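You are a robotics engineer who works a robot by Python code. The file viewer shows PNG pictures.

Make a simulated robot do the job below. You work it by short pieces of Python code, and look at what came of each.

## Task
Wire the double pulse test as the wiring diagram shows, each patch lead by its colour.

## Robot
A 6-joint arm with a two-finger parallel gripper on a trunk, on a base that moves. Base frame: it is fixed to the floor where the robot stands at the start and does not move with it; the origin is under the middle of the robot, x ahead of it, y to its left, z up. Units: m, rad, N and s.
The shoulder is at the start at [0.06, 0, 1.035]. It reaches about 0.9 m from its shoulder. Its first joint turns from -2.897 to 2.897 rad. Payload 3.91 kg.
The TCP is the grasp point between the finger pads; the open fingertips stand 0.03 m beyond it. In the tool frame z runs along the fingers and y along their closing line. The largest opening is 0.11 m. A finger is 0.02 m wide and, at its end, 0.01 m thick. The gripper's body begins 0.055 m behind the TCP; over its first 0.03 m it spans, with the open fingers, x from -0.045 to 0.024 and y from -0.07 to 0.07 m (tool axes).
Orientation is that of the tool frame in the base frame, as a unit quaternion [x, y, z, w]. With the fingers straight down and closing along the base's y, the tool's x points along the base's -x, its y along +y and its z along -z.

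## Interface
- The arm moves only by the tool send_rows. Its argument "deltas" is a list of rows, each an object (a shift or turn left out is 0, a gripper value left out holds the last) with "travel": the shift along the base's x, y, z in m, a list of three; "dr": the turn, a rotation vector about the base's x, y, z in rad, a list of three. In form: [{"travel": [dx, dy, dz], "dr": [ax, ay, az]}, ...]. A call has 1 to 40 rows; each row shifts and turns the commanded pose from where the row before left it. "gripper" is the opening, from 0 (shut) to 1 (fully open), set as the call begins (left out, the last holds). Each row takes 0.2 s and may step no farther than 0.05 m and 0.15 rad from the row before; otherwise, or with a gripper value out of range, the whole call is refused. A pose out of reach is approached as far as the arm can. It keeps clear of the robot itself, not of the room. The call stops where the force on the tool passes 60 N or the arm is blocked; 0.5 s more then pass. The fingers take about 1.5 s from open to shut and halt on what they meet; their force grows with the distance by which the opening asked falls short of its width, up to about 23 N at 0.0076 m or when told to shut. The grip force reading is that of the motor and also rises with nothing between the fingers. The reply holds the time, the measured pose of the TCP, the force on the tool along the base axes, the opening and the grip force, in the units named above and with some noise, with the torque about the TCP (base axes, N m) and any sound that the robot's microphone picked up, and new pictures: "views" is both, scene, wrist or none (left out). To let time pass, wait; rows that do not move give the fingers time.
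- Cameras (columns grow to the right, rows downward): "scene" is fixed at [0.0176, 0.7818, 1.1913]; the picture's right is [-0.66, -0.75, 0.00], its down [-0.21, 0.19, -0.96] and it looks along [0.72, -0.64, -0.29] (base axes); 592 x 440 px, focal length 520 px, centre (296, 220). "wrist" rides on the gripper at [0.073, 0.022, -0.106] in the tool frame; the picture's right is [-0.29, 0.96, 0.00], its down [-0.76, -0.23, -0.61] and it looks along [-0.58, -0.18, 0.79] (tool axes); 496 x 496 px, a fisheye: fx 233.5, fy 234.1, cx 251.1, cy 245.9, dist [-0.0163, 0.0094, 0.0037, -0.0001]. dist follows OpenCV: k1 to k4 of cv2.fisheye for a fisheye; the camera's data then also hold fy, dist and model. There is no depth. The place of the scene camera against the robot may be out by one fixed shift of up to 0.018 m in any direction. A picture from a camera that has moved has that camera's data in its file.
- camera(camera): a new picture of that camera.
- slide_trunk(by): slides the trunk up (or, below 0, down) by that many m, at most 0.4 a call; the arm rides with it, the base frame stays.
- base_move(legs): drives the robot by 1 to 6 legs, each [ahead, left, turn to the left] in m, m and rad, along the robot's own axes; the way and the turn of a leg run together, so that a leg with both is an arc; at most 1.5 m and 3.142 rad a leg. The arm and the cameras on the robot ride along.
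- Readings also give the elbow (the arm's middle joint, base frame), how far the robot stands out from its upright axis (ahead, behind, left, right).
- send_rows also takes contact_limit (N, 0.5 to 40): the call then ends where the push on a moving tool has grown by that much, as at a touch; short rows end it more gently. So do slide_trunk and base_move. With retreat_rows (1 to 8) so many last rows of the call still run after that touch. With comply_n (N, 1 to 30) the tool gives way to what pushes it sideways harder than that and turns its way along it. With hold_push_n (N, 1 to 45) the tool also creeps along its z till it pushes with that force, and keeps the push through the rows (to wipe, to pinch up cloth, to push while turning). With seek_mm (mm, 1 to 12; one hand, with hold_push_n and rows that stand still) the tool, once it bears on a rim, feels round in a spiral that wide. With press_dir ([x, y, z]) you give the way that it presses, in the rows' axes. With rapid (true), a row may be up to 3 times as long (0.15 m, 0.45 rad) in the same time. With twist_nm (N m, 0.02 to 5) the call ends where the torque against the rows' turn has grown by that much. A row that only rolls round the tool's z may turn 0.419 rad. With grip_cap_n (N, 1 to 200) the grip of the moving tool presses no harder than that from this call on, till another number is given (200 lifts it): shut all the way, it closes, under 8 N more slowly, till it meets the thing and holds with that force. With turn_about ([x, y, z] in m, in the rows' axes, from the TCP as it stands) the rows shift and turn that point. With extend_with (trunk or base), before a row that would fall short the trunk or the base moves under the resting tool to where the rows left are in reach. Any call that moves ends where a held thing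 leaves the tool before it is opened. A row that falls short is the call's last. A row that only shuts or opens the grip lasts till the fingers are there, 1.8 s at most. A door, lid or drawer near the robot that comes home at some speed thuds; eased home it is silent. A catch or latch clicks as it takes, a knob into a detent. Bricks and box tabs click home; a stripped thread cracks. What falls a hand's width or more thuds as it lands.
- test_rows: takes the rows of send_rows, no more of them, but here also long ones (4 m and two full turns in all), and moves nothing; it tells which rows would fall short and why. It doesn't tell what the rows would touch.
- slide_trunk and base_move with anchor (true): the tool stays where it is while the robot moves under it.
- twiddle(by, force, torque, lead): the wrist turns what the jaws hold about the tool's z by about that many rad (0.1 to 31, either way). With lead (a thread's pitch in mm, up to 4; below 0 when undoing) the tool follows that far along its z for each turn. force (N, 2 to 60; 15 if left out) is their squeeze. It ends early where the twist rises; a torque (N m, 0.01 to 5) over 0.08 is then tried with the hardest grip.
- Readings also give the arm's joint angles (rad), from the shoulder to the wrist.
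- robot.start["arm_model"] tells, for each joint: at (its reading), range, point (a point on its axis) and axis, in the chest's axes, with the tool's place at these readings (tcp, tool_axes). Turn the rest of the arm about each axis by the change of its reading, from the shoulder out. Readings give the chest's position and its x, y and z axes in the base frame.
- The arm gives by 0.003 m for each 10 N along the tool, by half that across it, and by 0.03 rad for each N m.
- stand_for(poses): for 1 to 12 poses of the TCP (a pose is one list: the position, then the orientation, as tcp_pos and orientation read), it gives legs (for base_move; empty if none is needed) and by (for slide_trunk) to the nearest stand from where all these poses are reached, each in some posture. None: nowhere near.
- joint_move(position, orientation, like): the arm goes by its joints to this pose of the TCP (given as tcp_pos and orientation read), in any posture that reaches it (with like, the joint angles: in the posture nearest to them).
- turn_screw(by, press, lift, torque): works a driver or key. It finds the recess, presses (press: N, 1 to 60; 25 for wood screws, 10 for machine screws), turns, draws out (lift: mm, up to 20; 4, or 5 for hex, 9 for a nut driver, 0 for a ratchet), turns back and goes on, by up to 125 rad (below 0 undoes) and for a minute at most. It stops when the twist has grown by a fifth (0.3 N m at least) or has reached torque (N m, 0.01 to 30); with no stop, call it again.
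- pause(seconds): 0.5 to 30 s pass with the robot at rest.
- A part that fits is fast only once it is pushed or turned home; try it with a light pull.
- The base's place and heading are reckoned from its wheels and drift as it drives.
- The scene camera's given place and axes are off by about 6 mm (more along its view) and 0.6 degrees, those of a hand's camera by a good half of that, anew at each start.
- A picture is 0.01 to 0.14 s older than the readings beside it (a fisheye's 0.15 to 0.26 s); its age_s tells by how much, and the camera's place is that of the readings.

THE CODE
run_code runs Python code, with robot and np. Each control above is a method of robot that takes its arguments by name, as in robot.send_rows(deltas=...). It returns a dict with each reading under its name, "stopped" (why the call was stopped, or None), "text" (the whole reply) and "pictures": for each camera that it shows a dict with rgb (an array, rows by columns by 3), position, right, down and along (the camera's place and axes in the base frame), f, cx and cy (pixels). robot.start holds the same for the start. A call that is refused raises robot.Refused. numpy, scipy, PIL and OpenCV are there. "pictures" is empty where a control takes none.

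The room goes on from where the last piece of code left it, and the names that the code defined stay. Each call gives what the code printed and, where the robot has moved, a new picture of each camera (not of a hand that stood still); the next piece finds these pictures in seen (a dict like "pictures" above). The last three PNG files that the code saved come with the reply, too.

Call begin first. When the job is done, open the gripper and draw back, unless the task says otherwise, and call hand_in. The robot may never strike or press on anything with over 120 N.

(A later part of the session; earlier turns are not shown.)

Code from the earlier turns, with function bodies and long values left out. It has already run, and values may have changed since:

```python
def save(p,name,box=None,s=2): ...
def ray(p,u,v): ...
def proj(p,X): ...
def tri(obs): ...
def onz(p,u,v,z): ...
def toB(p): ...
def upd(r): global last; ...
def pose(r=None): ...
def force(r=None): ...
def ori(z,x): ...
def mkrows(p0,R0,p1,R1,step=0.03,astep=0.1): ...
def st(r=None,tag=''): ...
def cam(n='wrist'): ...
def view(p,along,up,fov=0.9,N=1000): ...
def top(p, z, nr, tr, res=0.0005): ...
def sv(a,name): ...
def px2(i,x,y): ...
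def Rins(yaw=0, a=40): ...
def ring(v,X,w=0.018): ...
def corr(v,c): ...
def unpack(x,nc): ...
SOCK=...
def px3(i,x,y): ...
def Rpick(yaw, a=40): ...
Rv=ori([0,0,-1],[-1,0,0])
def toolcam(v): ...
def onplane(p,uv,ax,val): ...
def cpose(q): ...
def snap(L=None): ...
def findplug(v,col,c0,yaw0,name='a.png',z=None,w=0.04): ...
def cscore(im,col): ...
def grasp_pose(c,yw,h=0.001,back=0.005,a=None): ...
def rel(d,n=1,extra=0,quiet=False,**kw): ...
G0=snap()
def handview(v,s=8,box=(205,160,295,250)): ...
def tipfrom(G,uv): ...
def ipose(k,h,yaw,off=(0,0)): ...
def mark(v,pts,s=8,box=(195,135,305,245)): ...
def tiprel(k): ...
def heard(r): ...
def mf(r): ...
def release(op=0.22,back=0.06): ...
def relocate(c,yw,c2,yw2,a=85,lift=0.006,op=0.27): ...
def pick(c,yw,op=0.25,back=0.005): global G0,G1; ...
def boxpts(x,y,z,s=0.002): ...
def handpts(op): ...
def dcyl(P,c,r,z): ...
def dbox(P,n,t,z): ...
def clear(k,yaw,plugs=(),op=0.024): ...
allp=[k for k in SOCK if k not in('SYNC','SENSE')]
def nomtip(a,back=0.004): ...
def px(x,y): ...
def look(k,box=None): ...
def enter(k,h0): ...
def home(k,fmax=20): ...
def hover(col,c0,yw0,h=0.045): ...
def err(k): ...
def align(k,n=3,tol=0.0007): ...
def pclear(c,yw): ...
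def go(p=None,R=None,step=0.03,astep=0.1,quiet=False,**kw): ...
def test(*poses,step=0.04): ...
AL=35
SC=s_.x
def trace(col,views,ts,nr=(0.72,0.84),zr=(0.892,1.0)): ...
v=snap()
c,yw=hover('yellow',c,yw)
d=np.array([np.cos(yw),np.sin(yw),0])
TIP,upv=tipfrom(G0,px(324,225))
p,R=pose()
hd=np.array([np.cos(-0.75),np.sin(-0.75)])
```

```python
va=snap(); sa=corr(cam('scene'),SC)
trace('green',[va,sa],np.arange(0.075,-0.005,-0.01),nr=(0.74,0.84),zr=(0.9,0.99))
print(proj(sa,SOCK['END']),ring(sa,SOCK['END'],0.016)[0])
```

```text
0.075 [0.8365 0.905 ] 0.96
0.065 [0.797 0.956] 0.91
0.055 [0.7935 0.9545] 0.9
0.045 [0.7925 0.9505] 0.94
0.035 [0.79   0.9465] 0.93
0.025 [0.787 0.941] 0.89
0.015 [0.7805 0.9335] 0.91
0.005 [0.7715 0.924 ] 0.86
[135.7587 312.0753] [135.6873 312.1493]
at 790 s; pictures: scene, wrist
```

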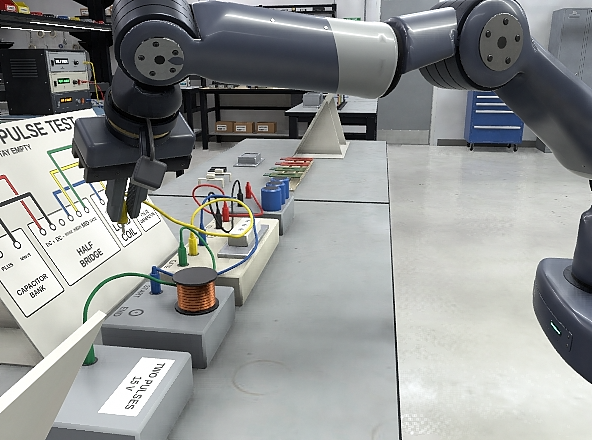

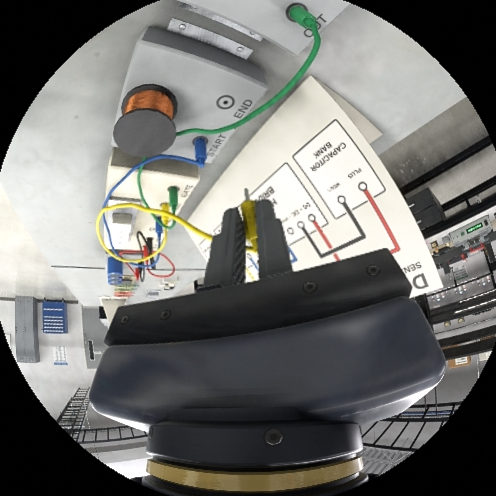

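```python
go(*ipose('END',0.06,-0.75,hd*0.010),step=0.008)
go(*ipose('END',0.014,-0.75,hd*0.010),step=0.004,contact_limit=3)
go(*ipose('END',0.014,-0.75),step=0.003,contact_limit=3)
h=align('END'); look('END');
```

```text
p [0.7928 0.0301 0.9997] z [ 0.42  -0.389 -0.82 ] x [-0.597  0.562 -0.573] F [0.1 0.6 0.2] open 0.0109 gf 22.8 q [-0.54  1.16  0.    0.43 -0.59  1.38  1.34] 
 p [0.7941 0.0309 0.9525] z [ 0.421 -0.389 -0.82 ] x [-0.598  0.56  -0.573] F [0.9 0.4 0.2] open 0.0109 gf 23.3 q [-0.54  1.21  0.    0.48 -0.6   1.3   1.4 ] 
 p [0.7862 0.037  0.9539] z [ 0.419 -0.39  -0.82 ] x [-0.597  0.561 -0.573] F [-0.5 -0.3 -0.4] open 0.0109 gf 23.0 q [-0.56  1.19  0.    0.52 -0.61  1.3   1.42] 
err [-0.0006  0.0011  0.    ] h 0.0146 ringscore 0.93
err [ 0.0008 -0.001   0.    ] h 0.016 ringscore 0.93
err [-0.001  0.     0.   ] h 0.0155 ringscore 0.94
tip-socket [-0.     -0.      0.0151]
ring 0.93151 [-0.0004  0.0008  0.    ]
at 800 s; pictures: scene, wrist, a.png
```

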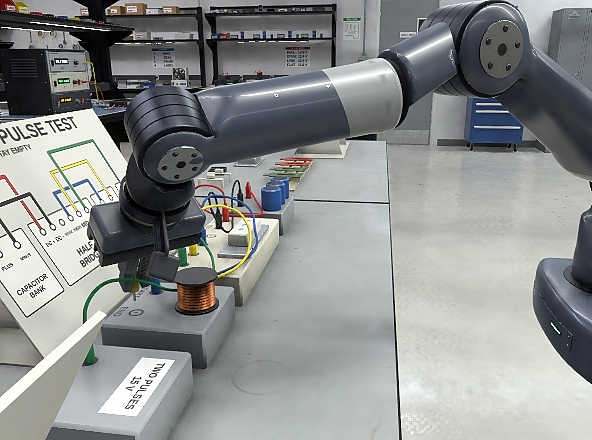

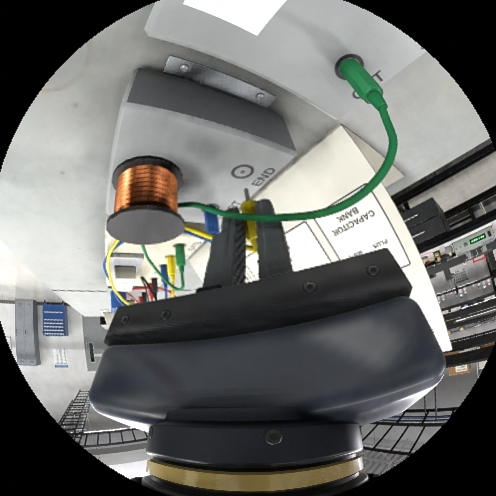

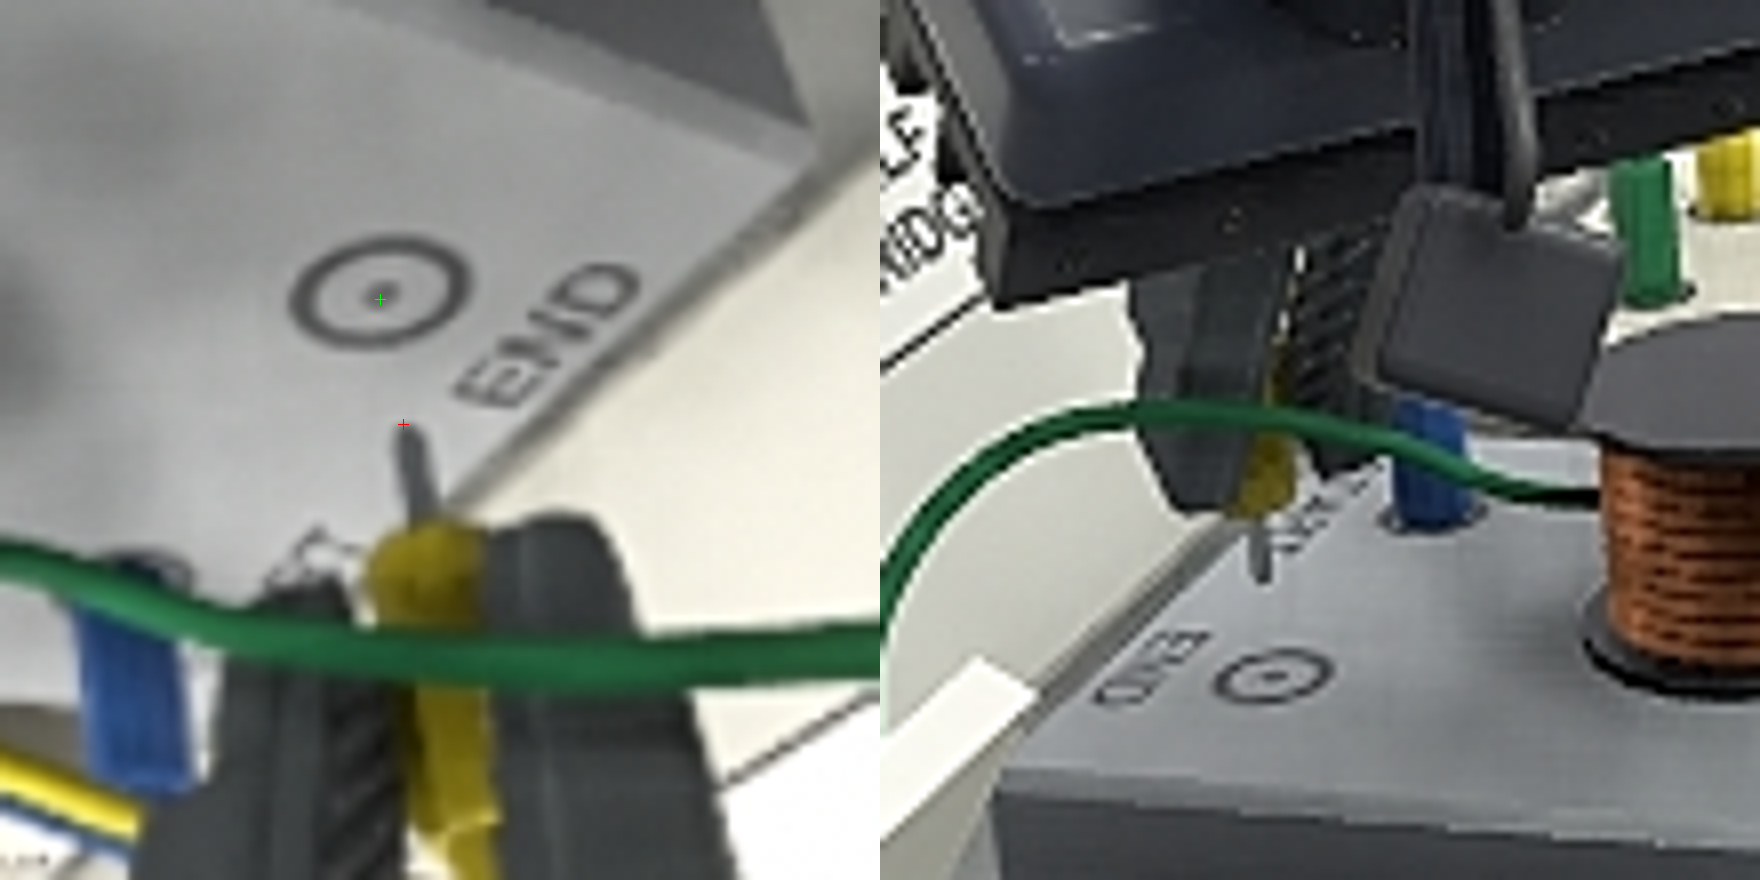

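```python
rel([-0.0003,0.0003,0],1,quiet=True)
enter('END',0.015); look('END');
```

```text
[-0.0008 -0.0014  0.0024]
[-0.001   0.      0.0012] [-0.1  0.1 -0.8] []
[-0.0004 -0.0007 -0.002 ] [-0.3 -0.   0.4] []
[-0.0014  0.0006 -0.0041] [ 1.4  1.2 -0.6] []
[-0.0007  0.0003 -0.0039] [ 0.  -0.1  2.6] []
[-0.0003  0.0006 -0.0043] [-0.2  0.3  4.4] []
tip-socket [-0.0002  0.0003 -0.0048]
ring 0.58502954 [0.0004 0.     0.    ]
at 806 s; pictures: scene, wrist, a.png
```

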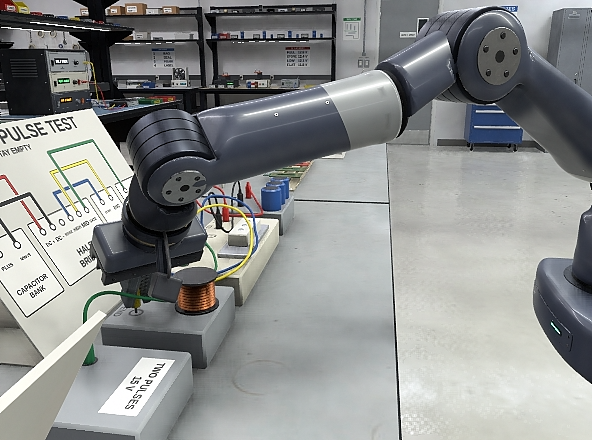

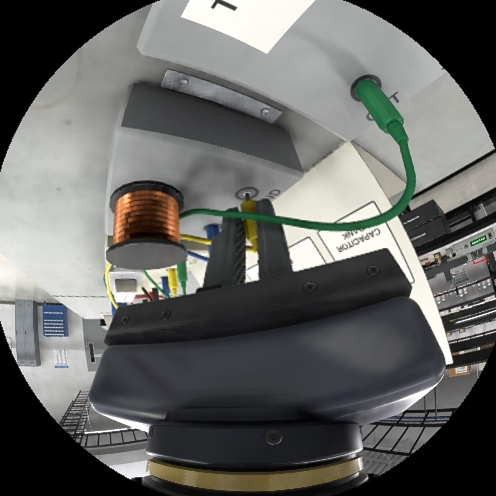

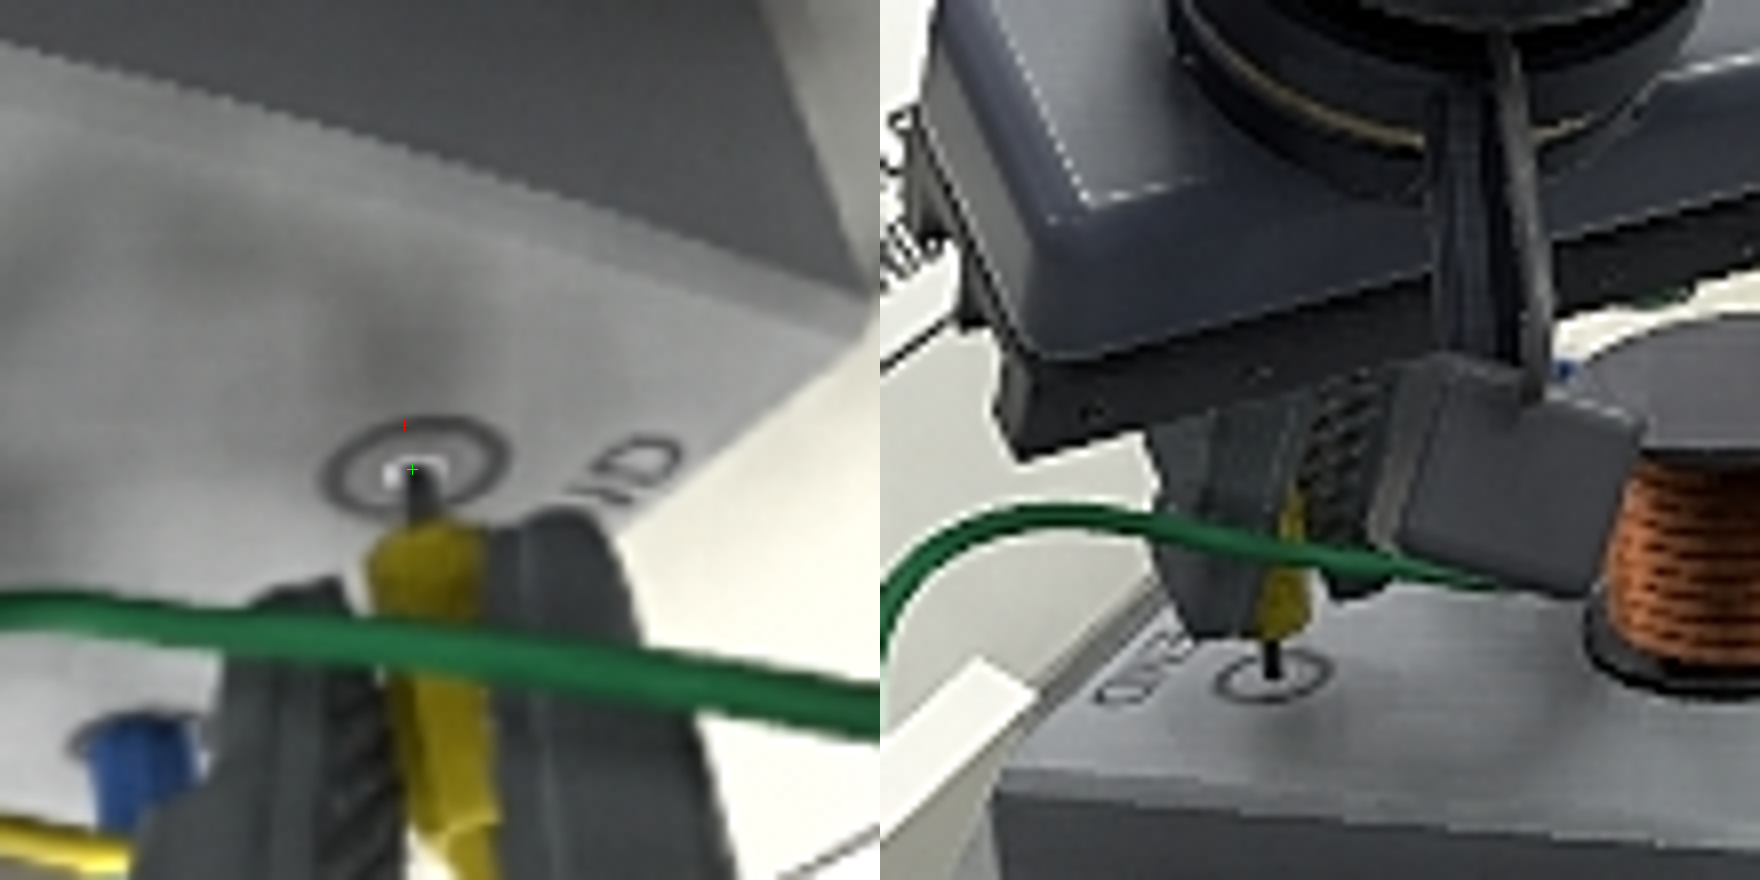

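```python
ok=home('END',17); look('END');
```

```text
[ 0.      0.0006 -0.0066] [-0.4  0.4  3.1] []
[ 0.      0.0006 -0.0071] [-0.3  0.9  3.9] []
[ 0.0002  0.0013 -0.0085] [-0.7  1.8  5.6] []
[ 0.0003  0.0013 -0.0087] [-0.2  0.1  6.3] []
[-0.0002  0.001  -0.0089] [-0.   0.   7.6] []
[-0.0001  0.0011 -0.0094] [ 0.1 -0.5  9.6] []
[-0.0014  0.001  -0.0095] [-0.9 -0.3 11.1] []
[-0.0022  0.0006 -0.0118] [-0.9 -0.5  9.9] []
[-0.0003  0.0017 -0.0129] [-0.5 -0.5  9.1] ['heard: snap']
[-0.0002  0.0005 -0.0145] [-0.5 -0.3  9.1] []
[-0.0003  0.0006 -0.0145] [-0.8 -0.2 11.4] []
[-0.0001  0.0005 -0.0145] [-0.4 -0.5 13.6] []
[-0.0001  0.0005 -0.0144] [-1.2 -0.7 15.2] []
pull [-0.0004  0.0005 -0.0144] [-0.7  0.9 -4. ] []
tip-socket [-0.0001  0.0005 -0.014 ]
ring 0.27905896 [0.0006 0.     0.    ]
at 822 s; pictures: scene, wrist, a.png
```

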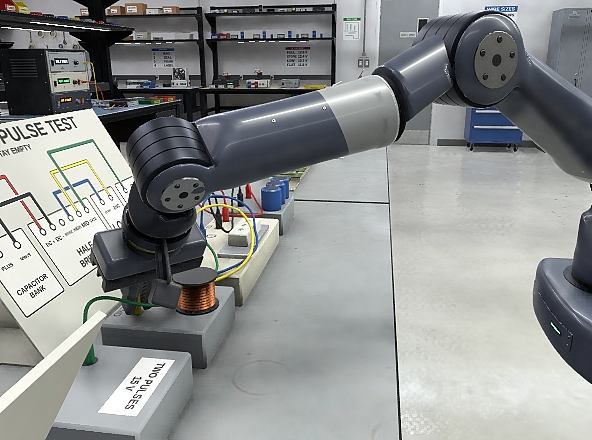

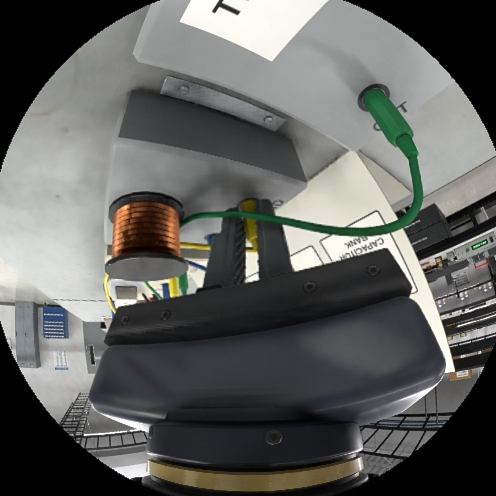

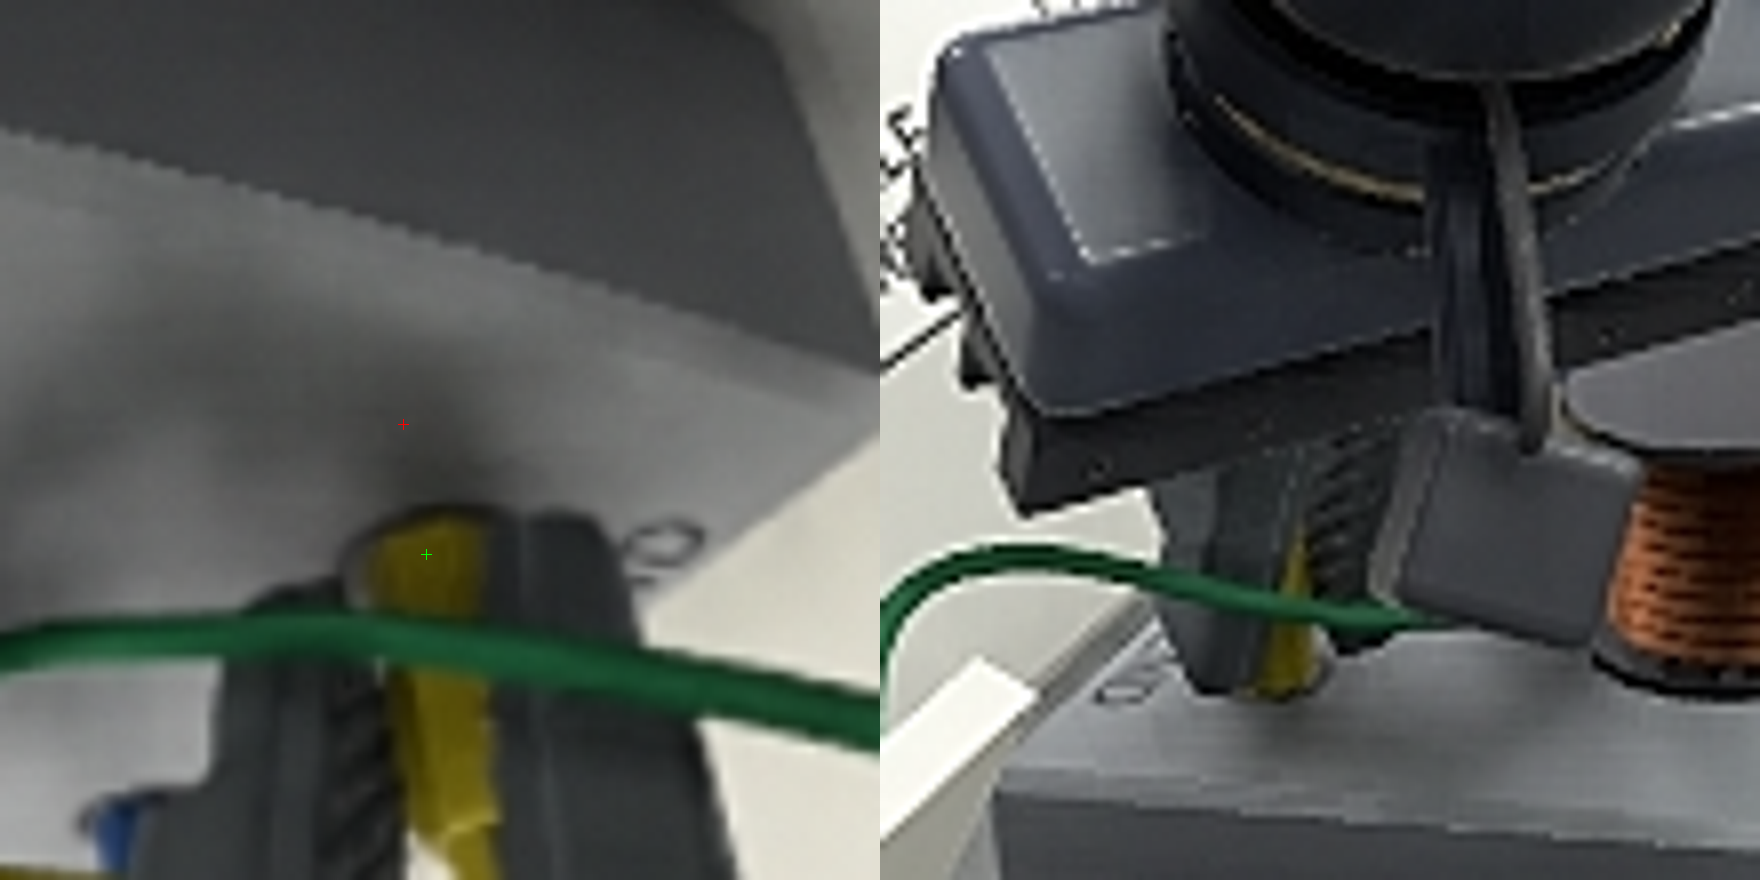

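```python
release(0.2,0.025)
rel([-0.012,0.011,0.08],10,contact_limit=2.5)
go([0.72,0.05,1.07],Rins(-0.3,30),gripper=1.0)
FV=[]
for t_ in [0.07,-0.12,-0.30,-0.47]:
    go([0.76,t_,1.06],ori([0.35,0,-1],[-1,0,0])); snap(FV)
ims=[top(v,0.89,(0.69,0.89),(v['position'][1]-0.16,v['position'][1]+0.16),0.0004)[:500,:800] for v in FV]
sv(np.vstack([np.hstack(ims[0:2]),np.hstack(ims[2:4])]),'a.png')
save(cam('scene'),'b.png',(60,160,310,380),6)
```

```text
p [0.7752 0.0482 0.9467] z [ 0.412 -0.39  -0.823] x [-0.604  0.559 -0.568] F [-0.5  0.7 -0.9] open 0.0222 gf 0.0 q [-0.58  1.19  0.    0.54 -0.61  1.3   1.44] 
 p [0.762  0.0589 1.0255] z [ 0.412 -0.39  -0.823] x [-0.604  0.559 -0.568] F [ 0.2 -0.5 -0.2] open 0.0222 gf 0.1 q [-0.6   1.11  0.    0.45 -0.59  1.45  1.37] 
 p [0.7214 0.0506 1.0699] z [ 0.486 -0.148 -0.861] x [-0.822  0.258 -0.508] F [-0.4 -0.  -1.1] open 0.1099 gf 0.0 q [-0.57  0.8   0.    0.87 -0.44  1.14  0.98] 
 p [0.7597 0.0699 1.061 ] z [ 0.328 -0.003 -0.945] x [-0.945 -0.008 -0.328] F [-0.4 -0.8 -0.6] open 0.1099 gf 0.1 q [-0.5   1.    0.    0.49 -0.16  1.36  0.49] 
 p [ 0.7601 -0.1217  1.0606] z [ 0.326  0.002 -0.945] x [-0.945  0.004 -0.326] F [-0.3  0.5 -0.5] open 0.1099 gf 0.0 q [-0.19  0.77  0.    0.89 -0.06  1.15  0.2 ] 
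 p [ 0.759  -0.2989  1.0598] z [ 0.328 -0.001 -0.945] x [-0.945 -0.005 -0.328] F [ 0.6  0.1 -0.5] open 0.1099 gf 0.0 q [ 0.12  0.76  0.    0.92  0.05  1.13 -0.16] 
 p [ 0.7601 -0.4692  1.0598] z [ 0.334  0.002 -0.943] x [-0.943  0.004 -0.334] F [-1.  -0.1  0.1] open 0.1099 gf 0.1 q [ 0.4   0.92  0.    0.64  0.14  1.27 -0.44]
at 840 s; pictures: scene, wrist, a.png, b.png
```

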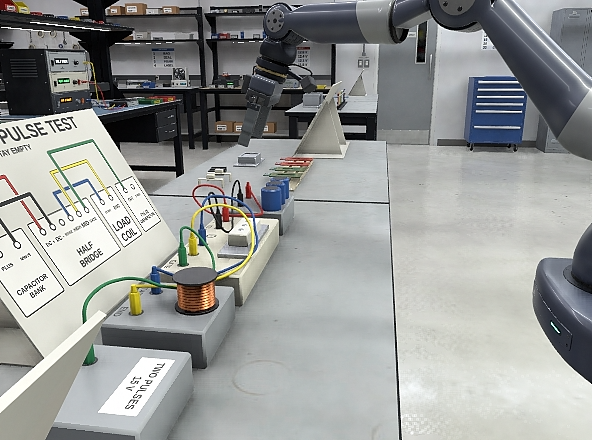

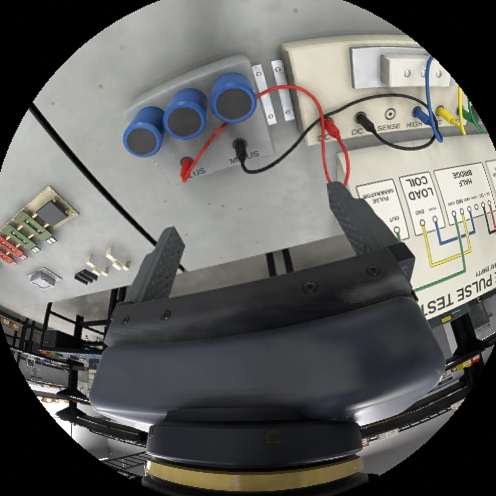

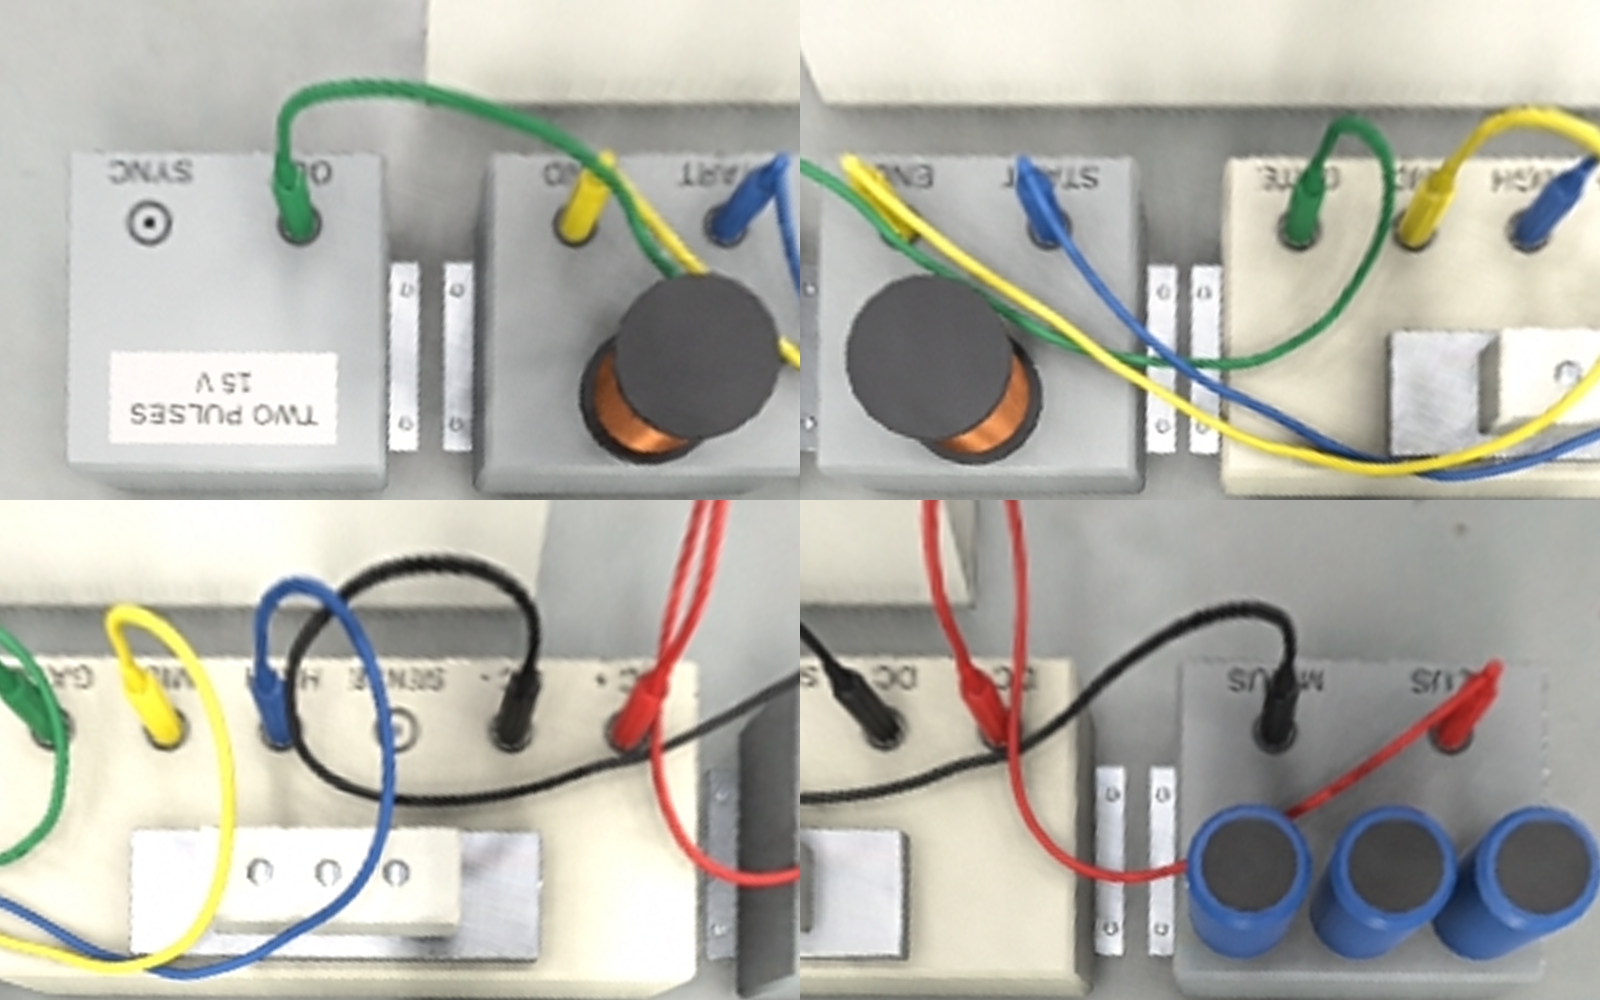

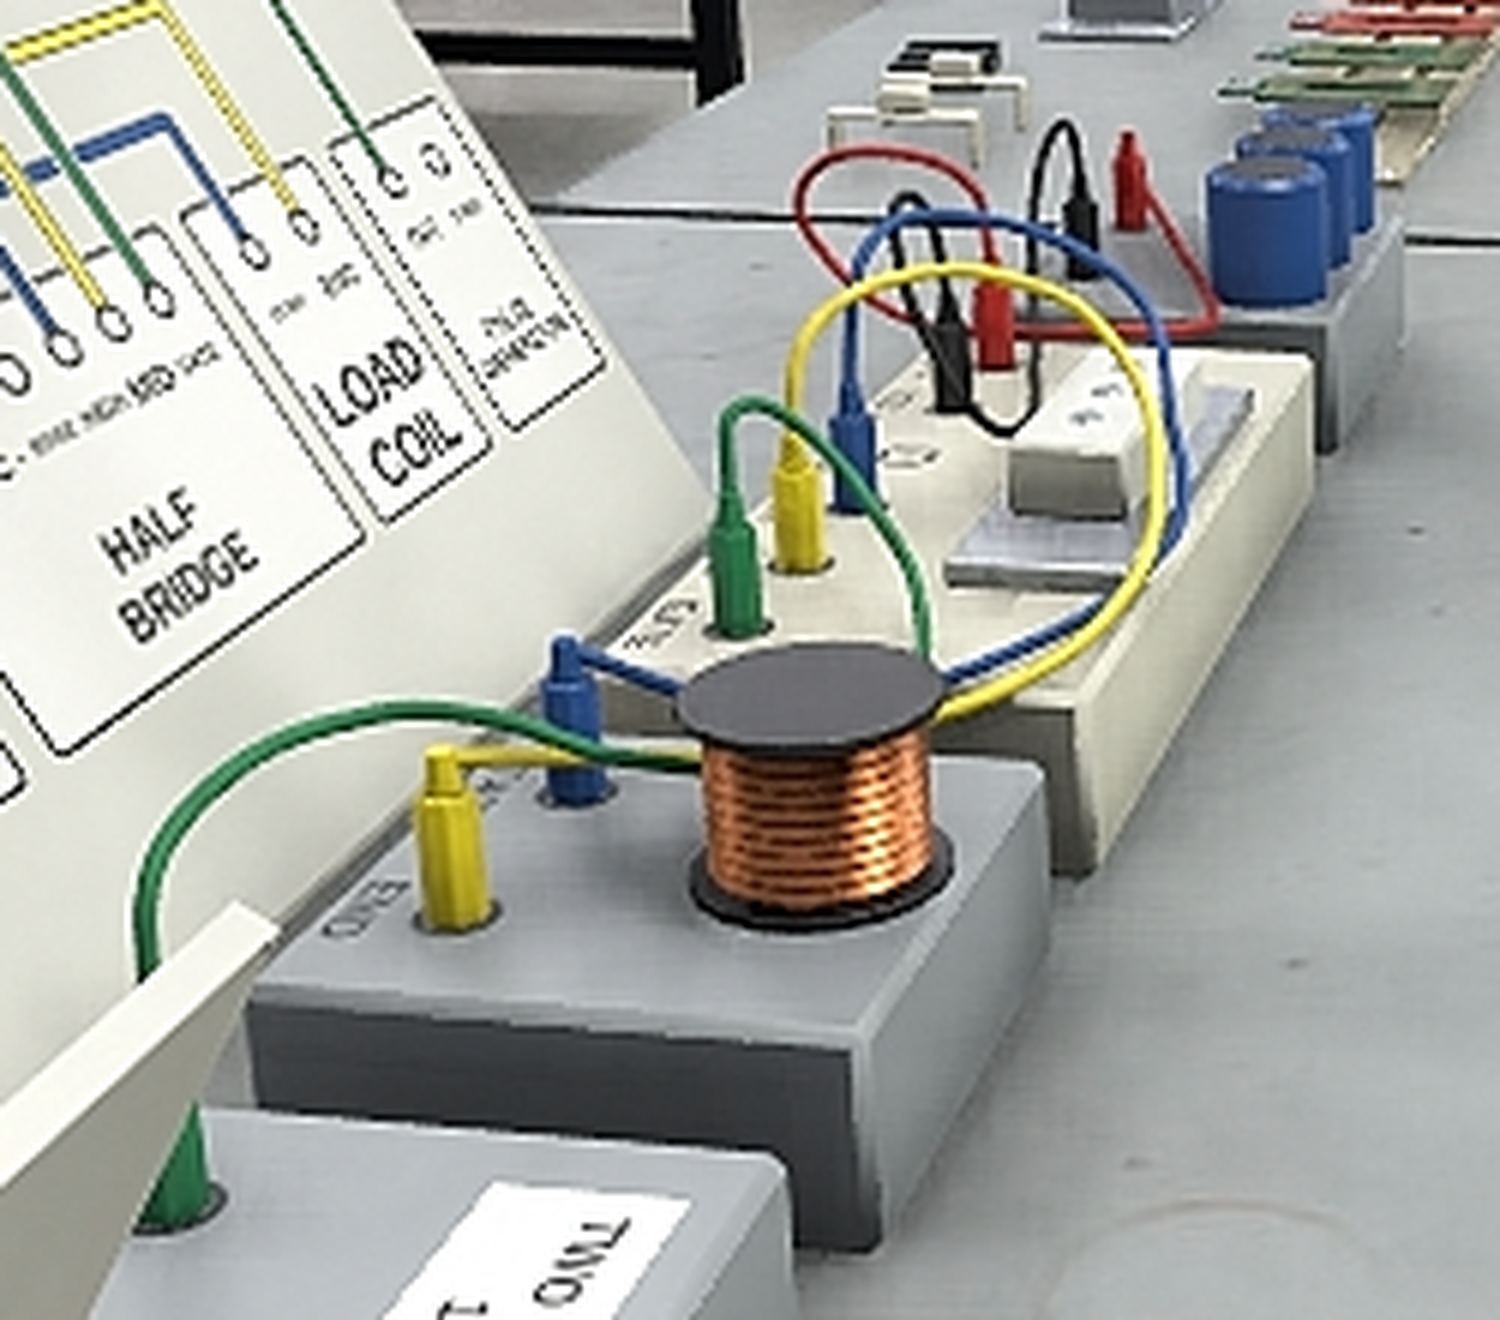

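```python
go([0.55,-0.22,1.16],ori([0.5,0,-1],[-1,0,0]),gripper=1.0)
r=upd(robot.pause(seconds=4)); print(heard(r)); st(r)
v=snap(); sv(top(v,0.89,(0.66,0.92),(-0.64,0.26),0.0006),'a.png')
save(cam('scene'),'b.png',(60,160,310,380),5)
```

```text
p [ 0.5486 -0.2186  1.1592] z [ 0.444 -0.007 -0.896] x [-0.896 -0.002 -0.444] F [-0.7 -0.7  0.6] open 0.1099 gf 0.2 q [-0.03  0.05  0.    1.6  -0.01  1.03  0.01] 
[]
 p [ 0.5488 -0.219   1.1588] z [ 0.452 -0.002 -0.892] x [-0.892 -0.    -0.452] F [-0.4 -0.  -1. ] open 0.1099 gf 0.0 q [-0.03  0.05  0.    1.6  -0.01  1.02  0.01]
at 848 s; pictures: scene, wrist, a.png, b.png
```

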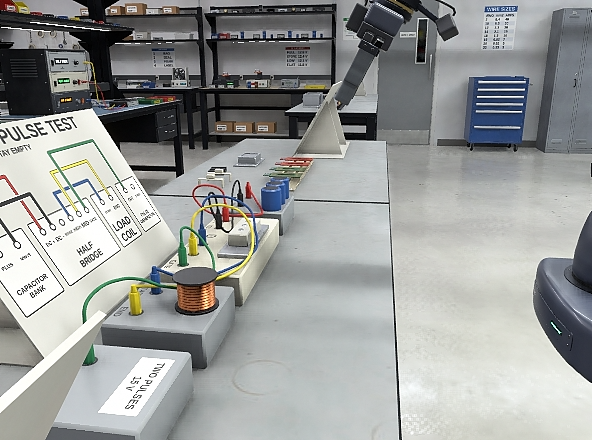

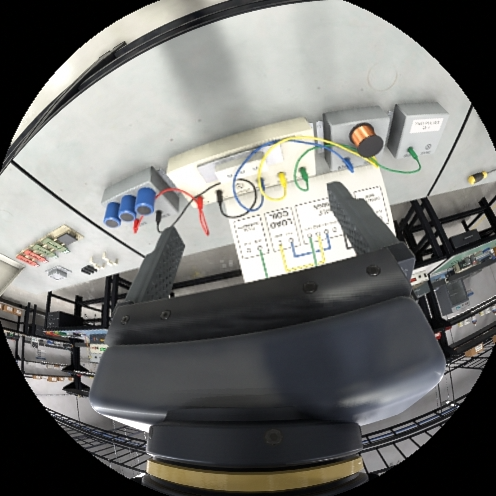

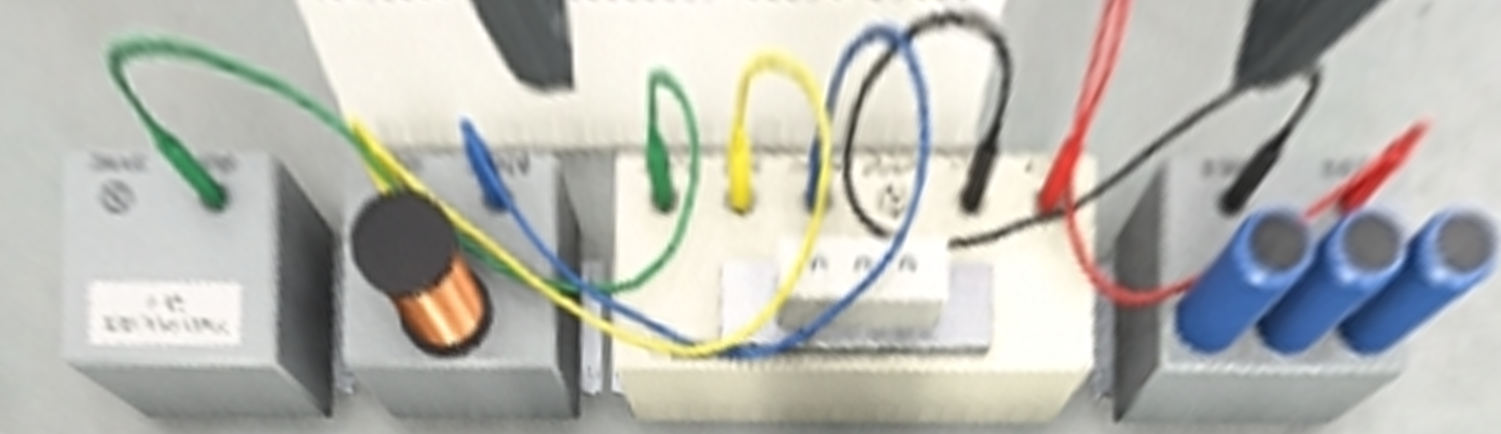

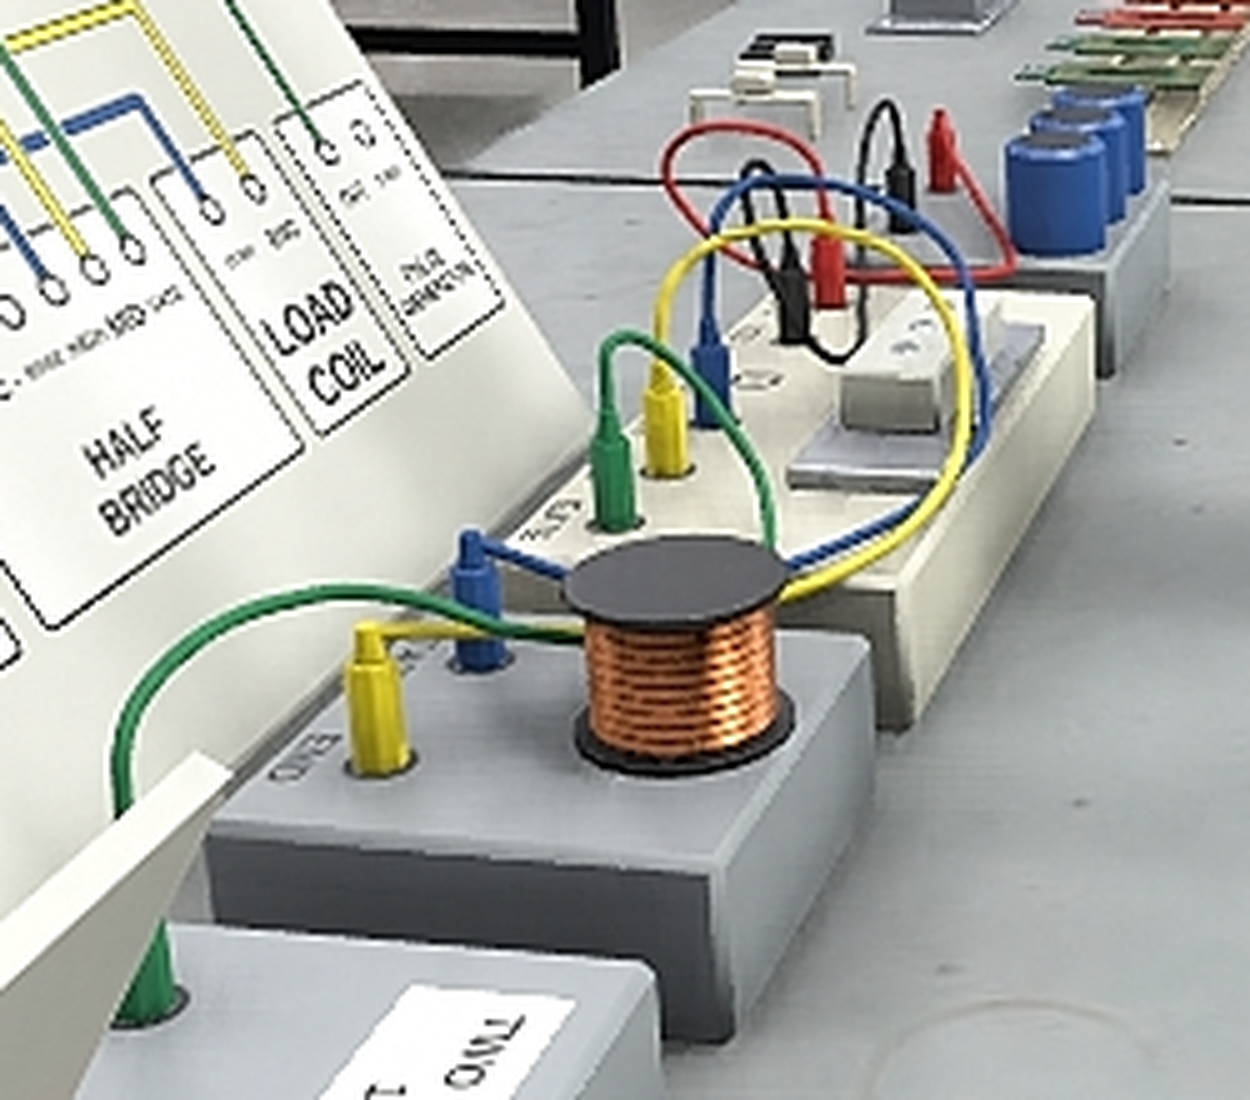

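Request:
hand_in()

```text
Handed in.
```

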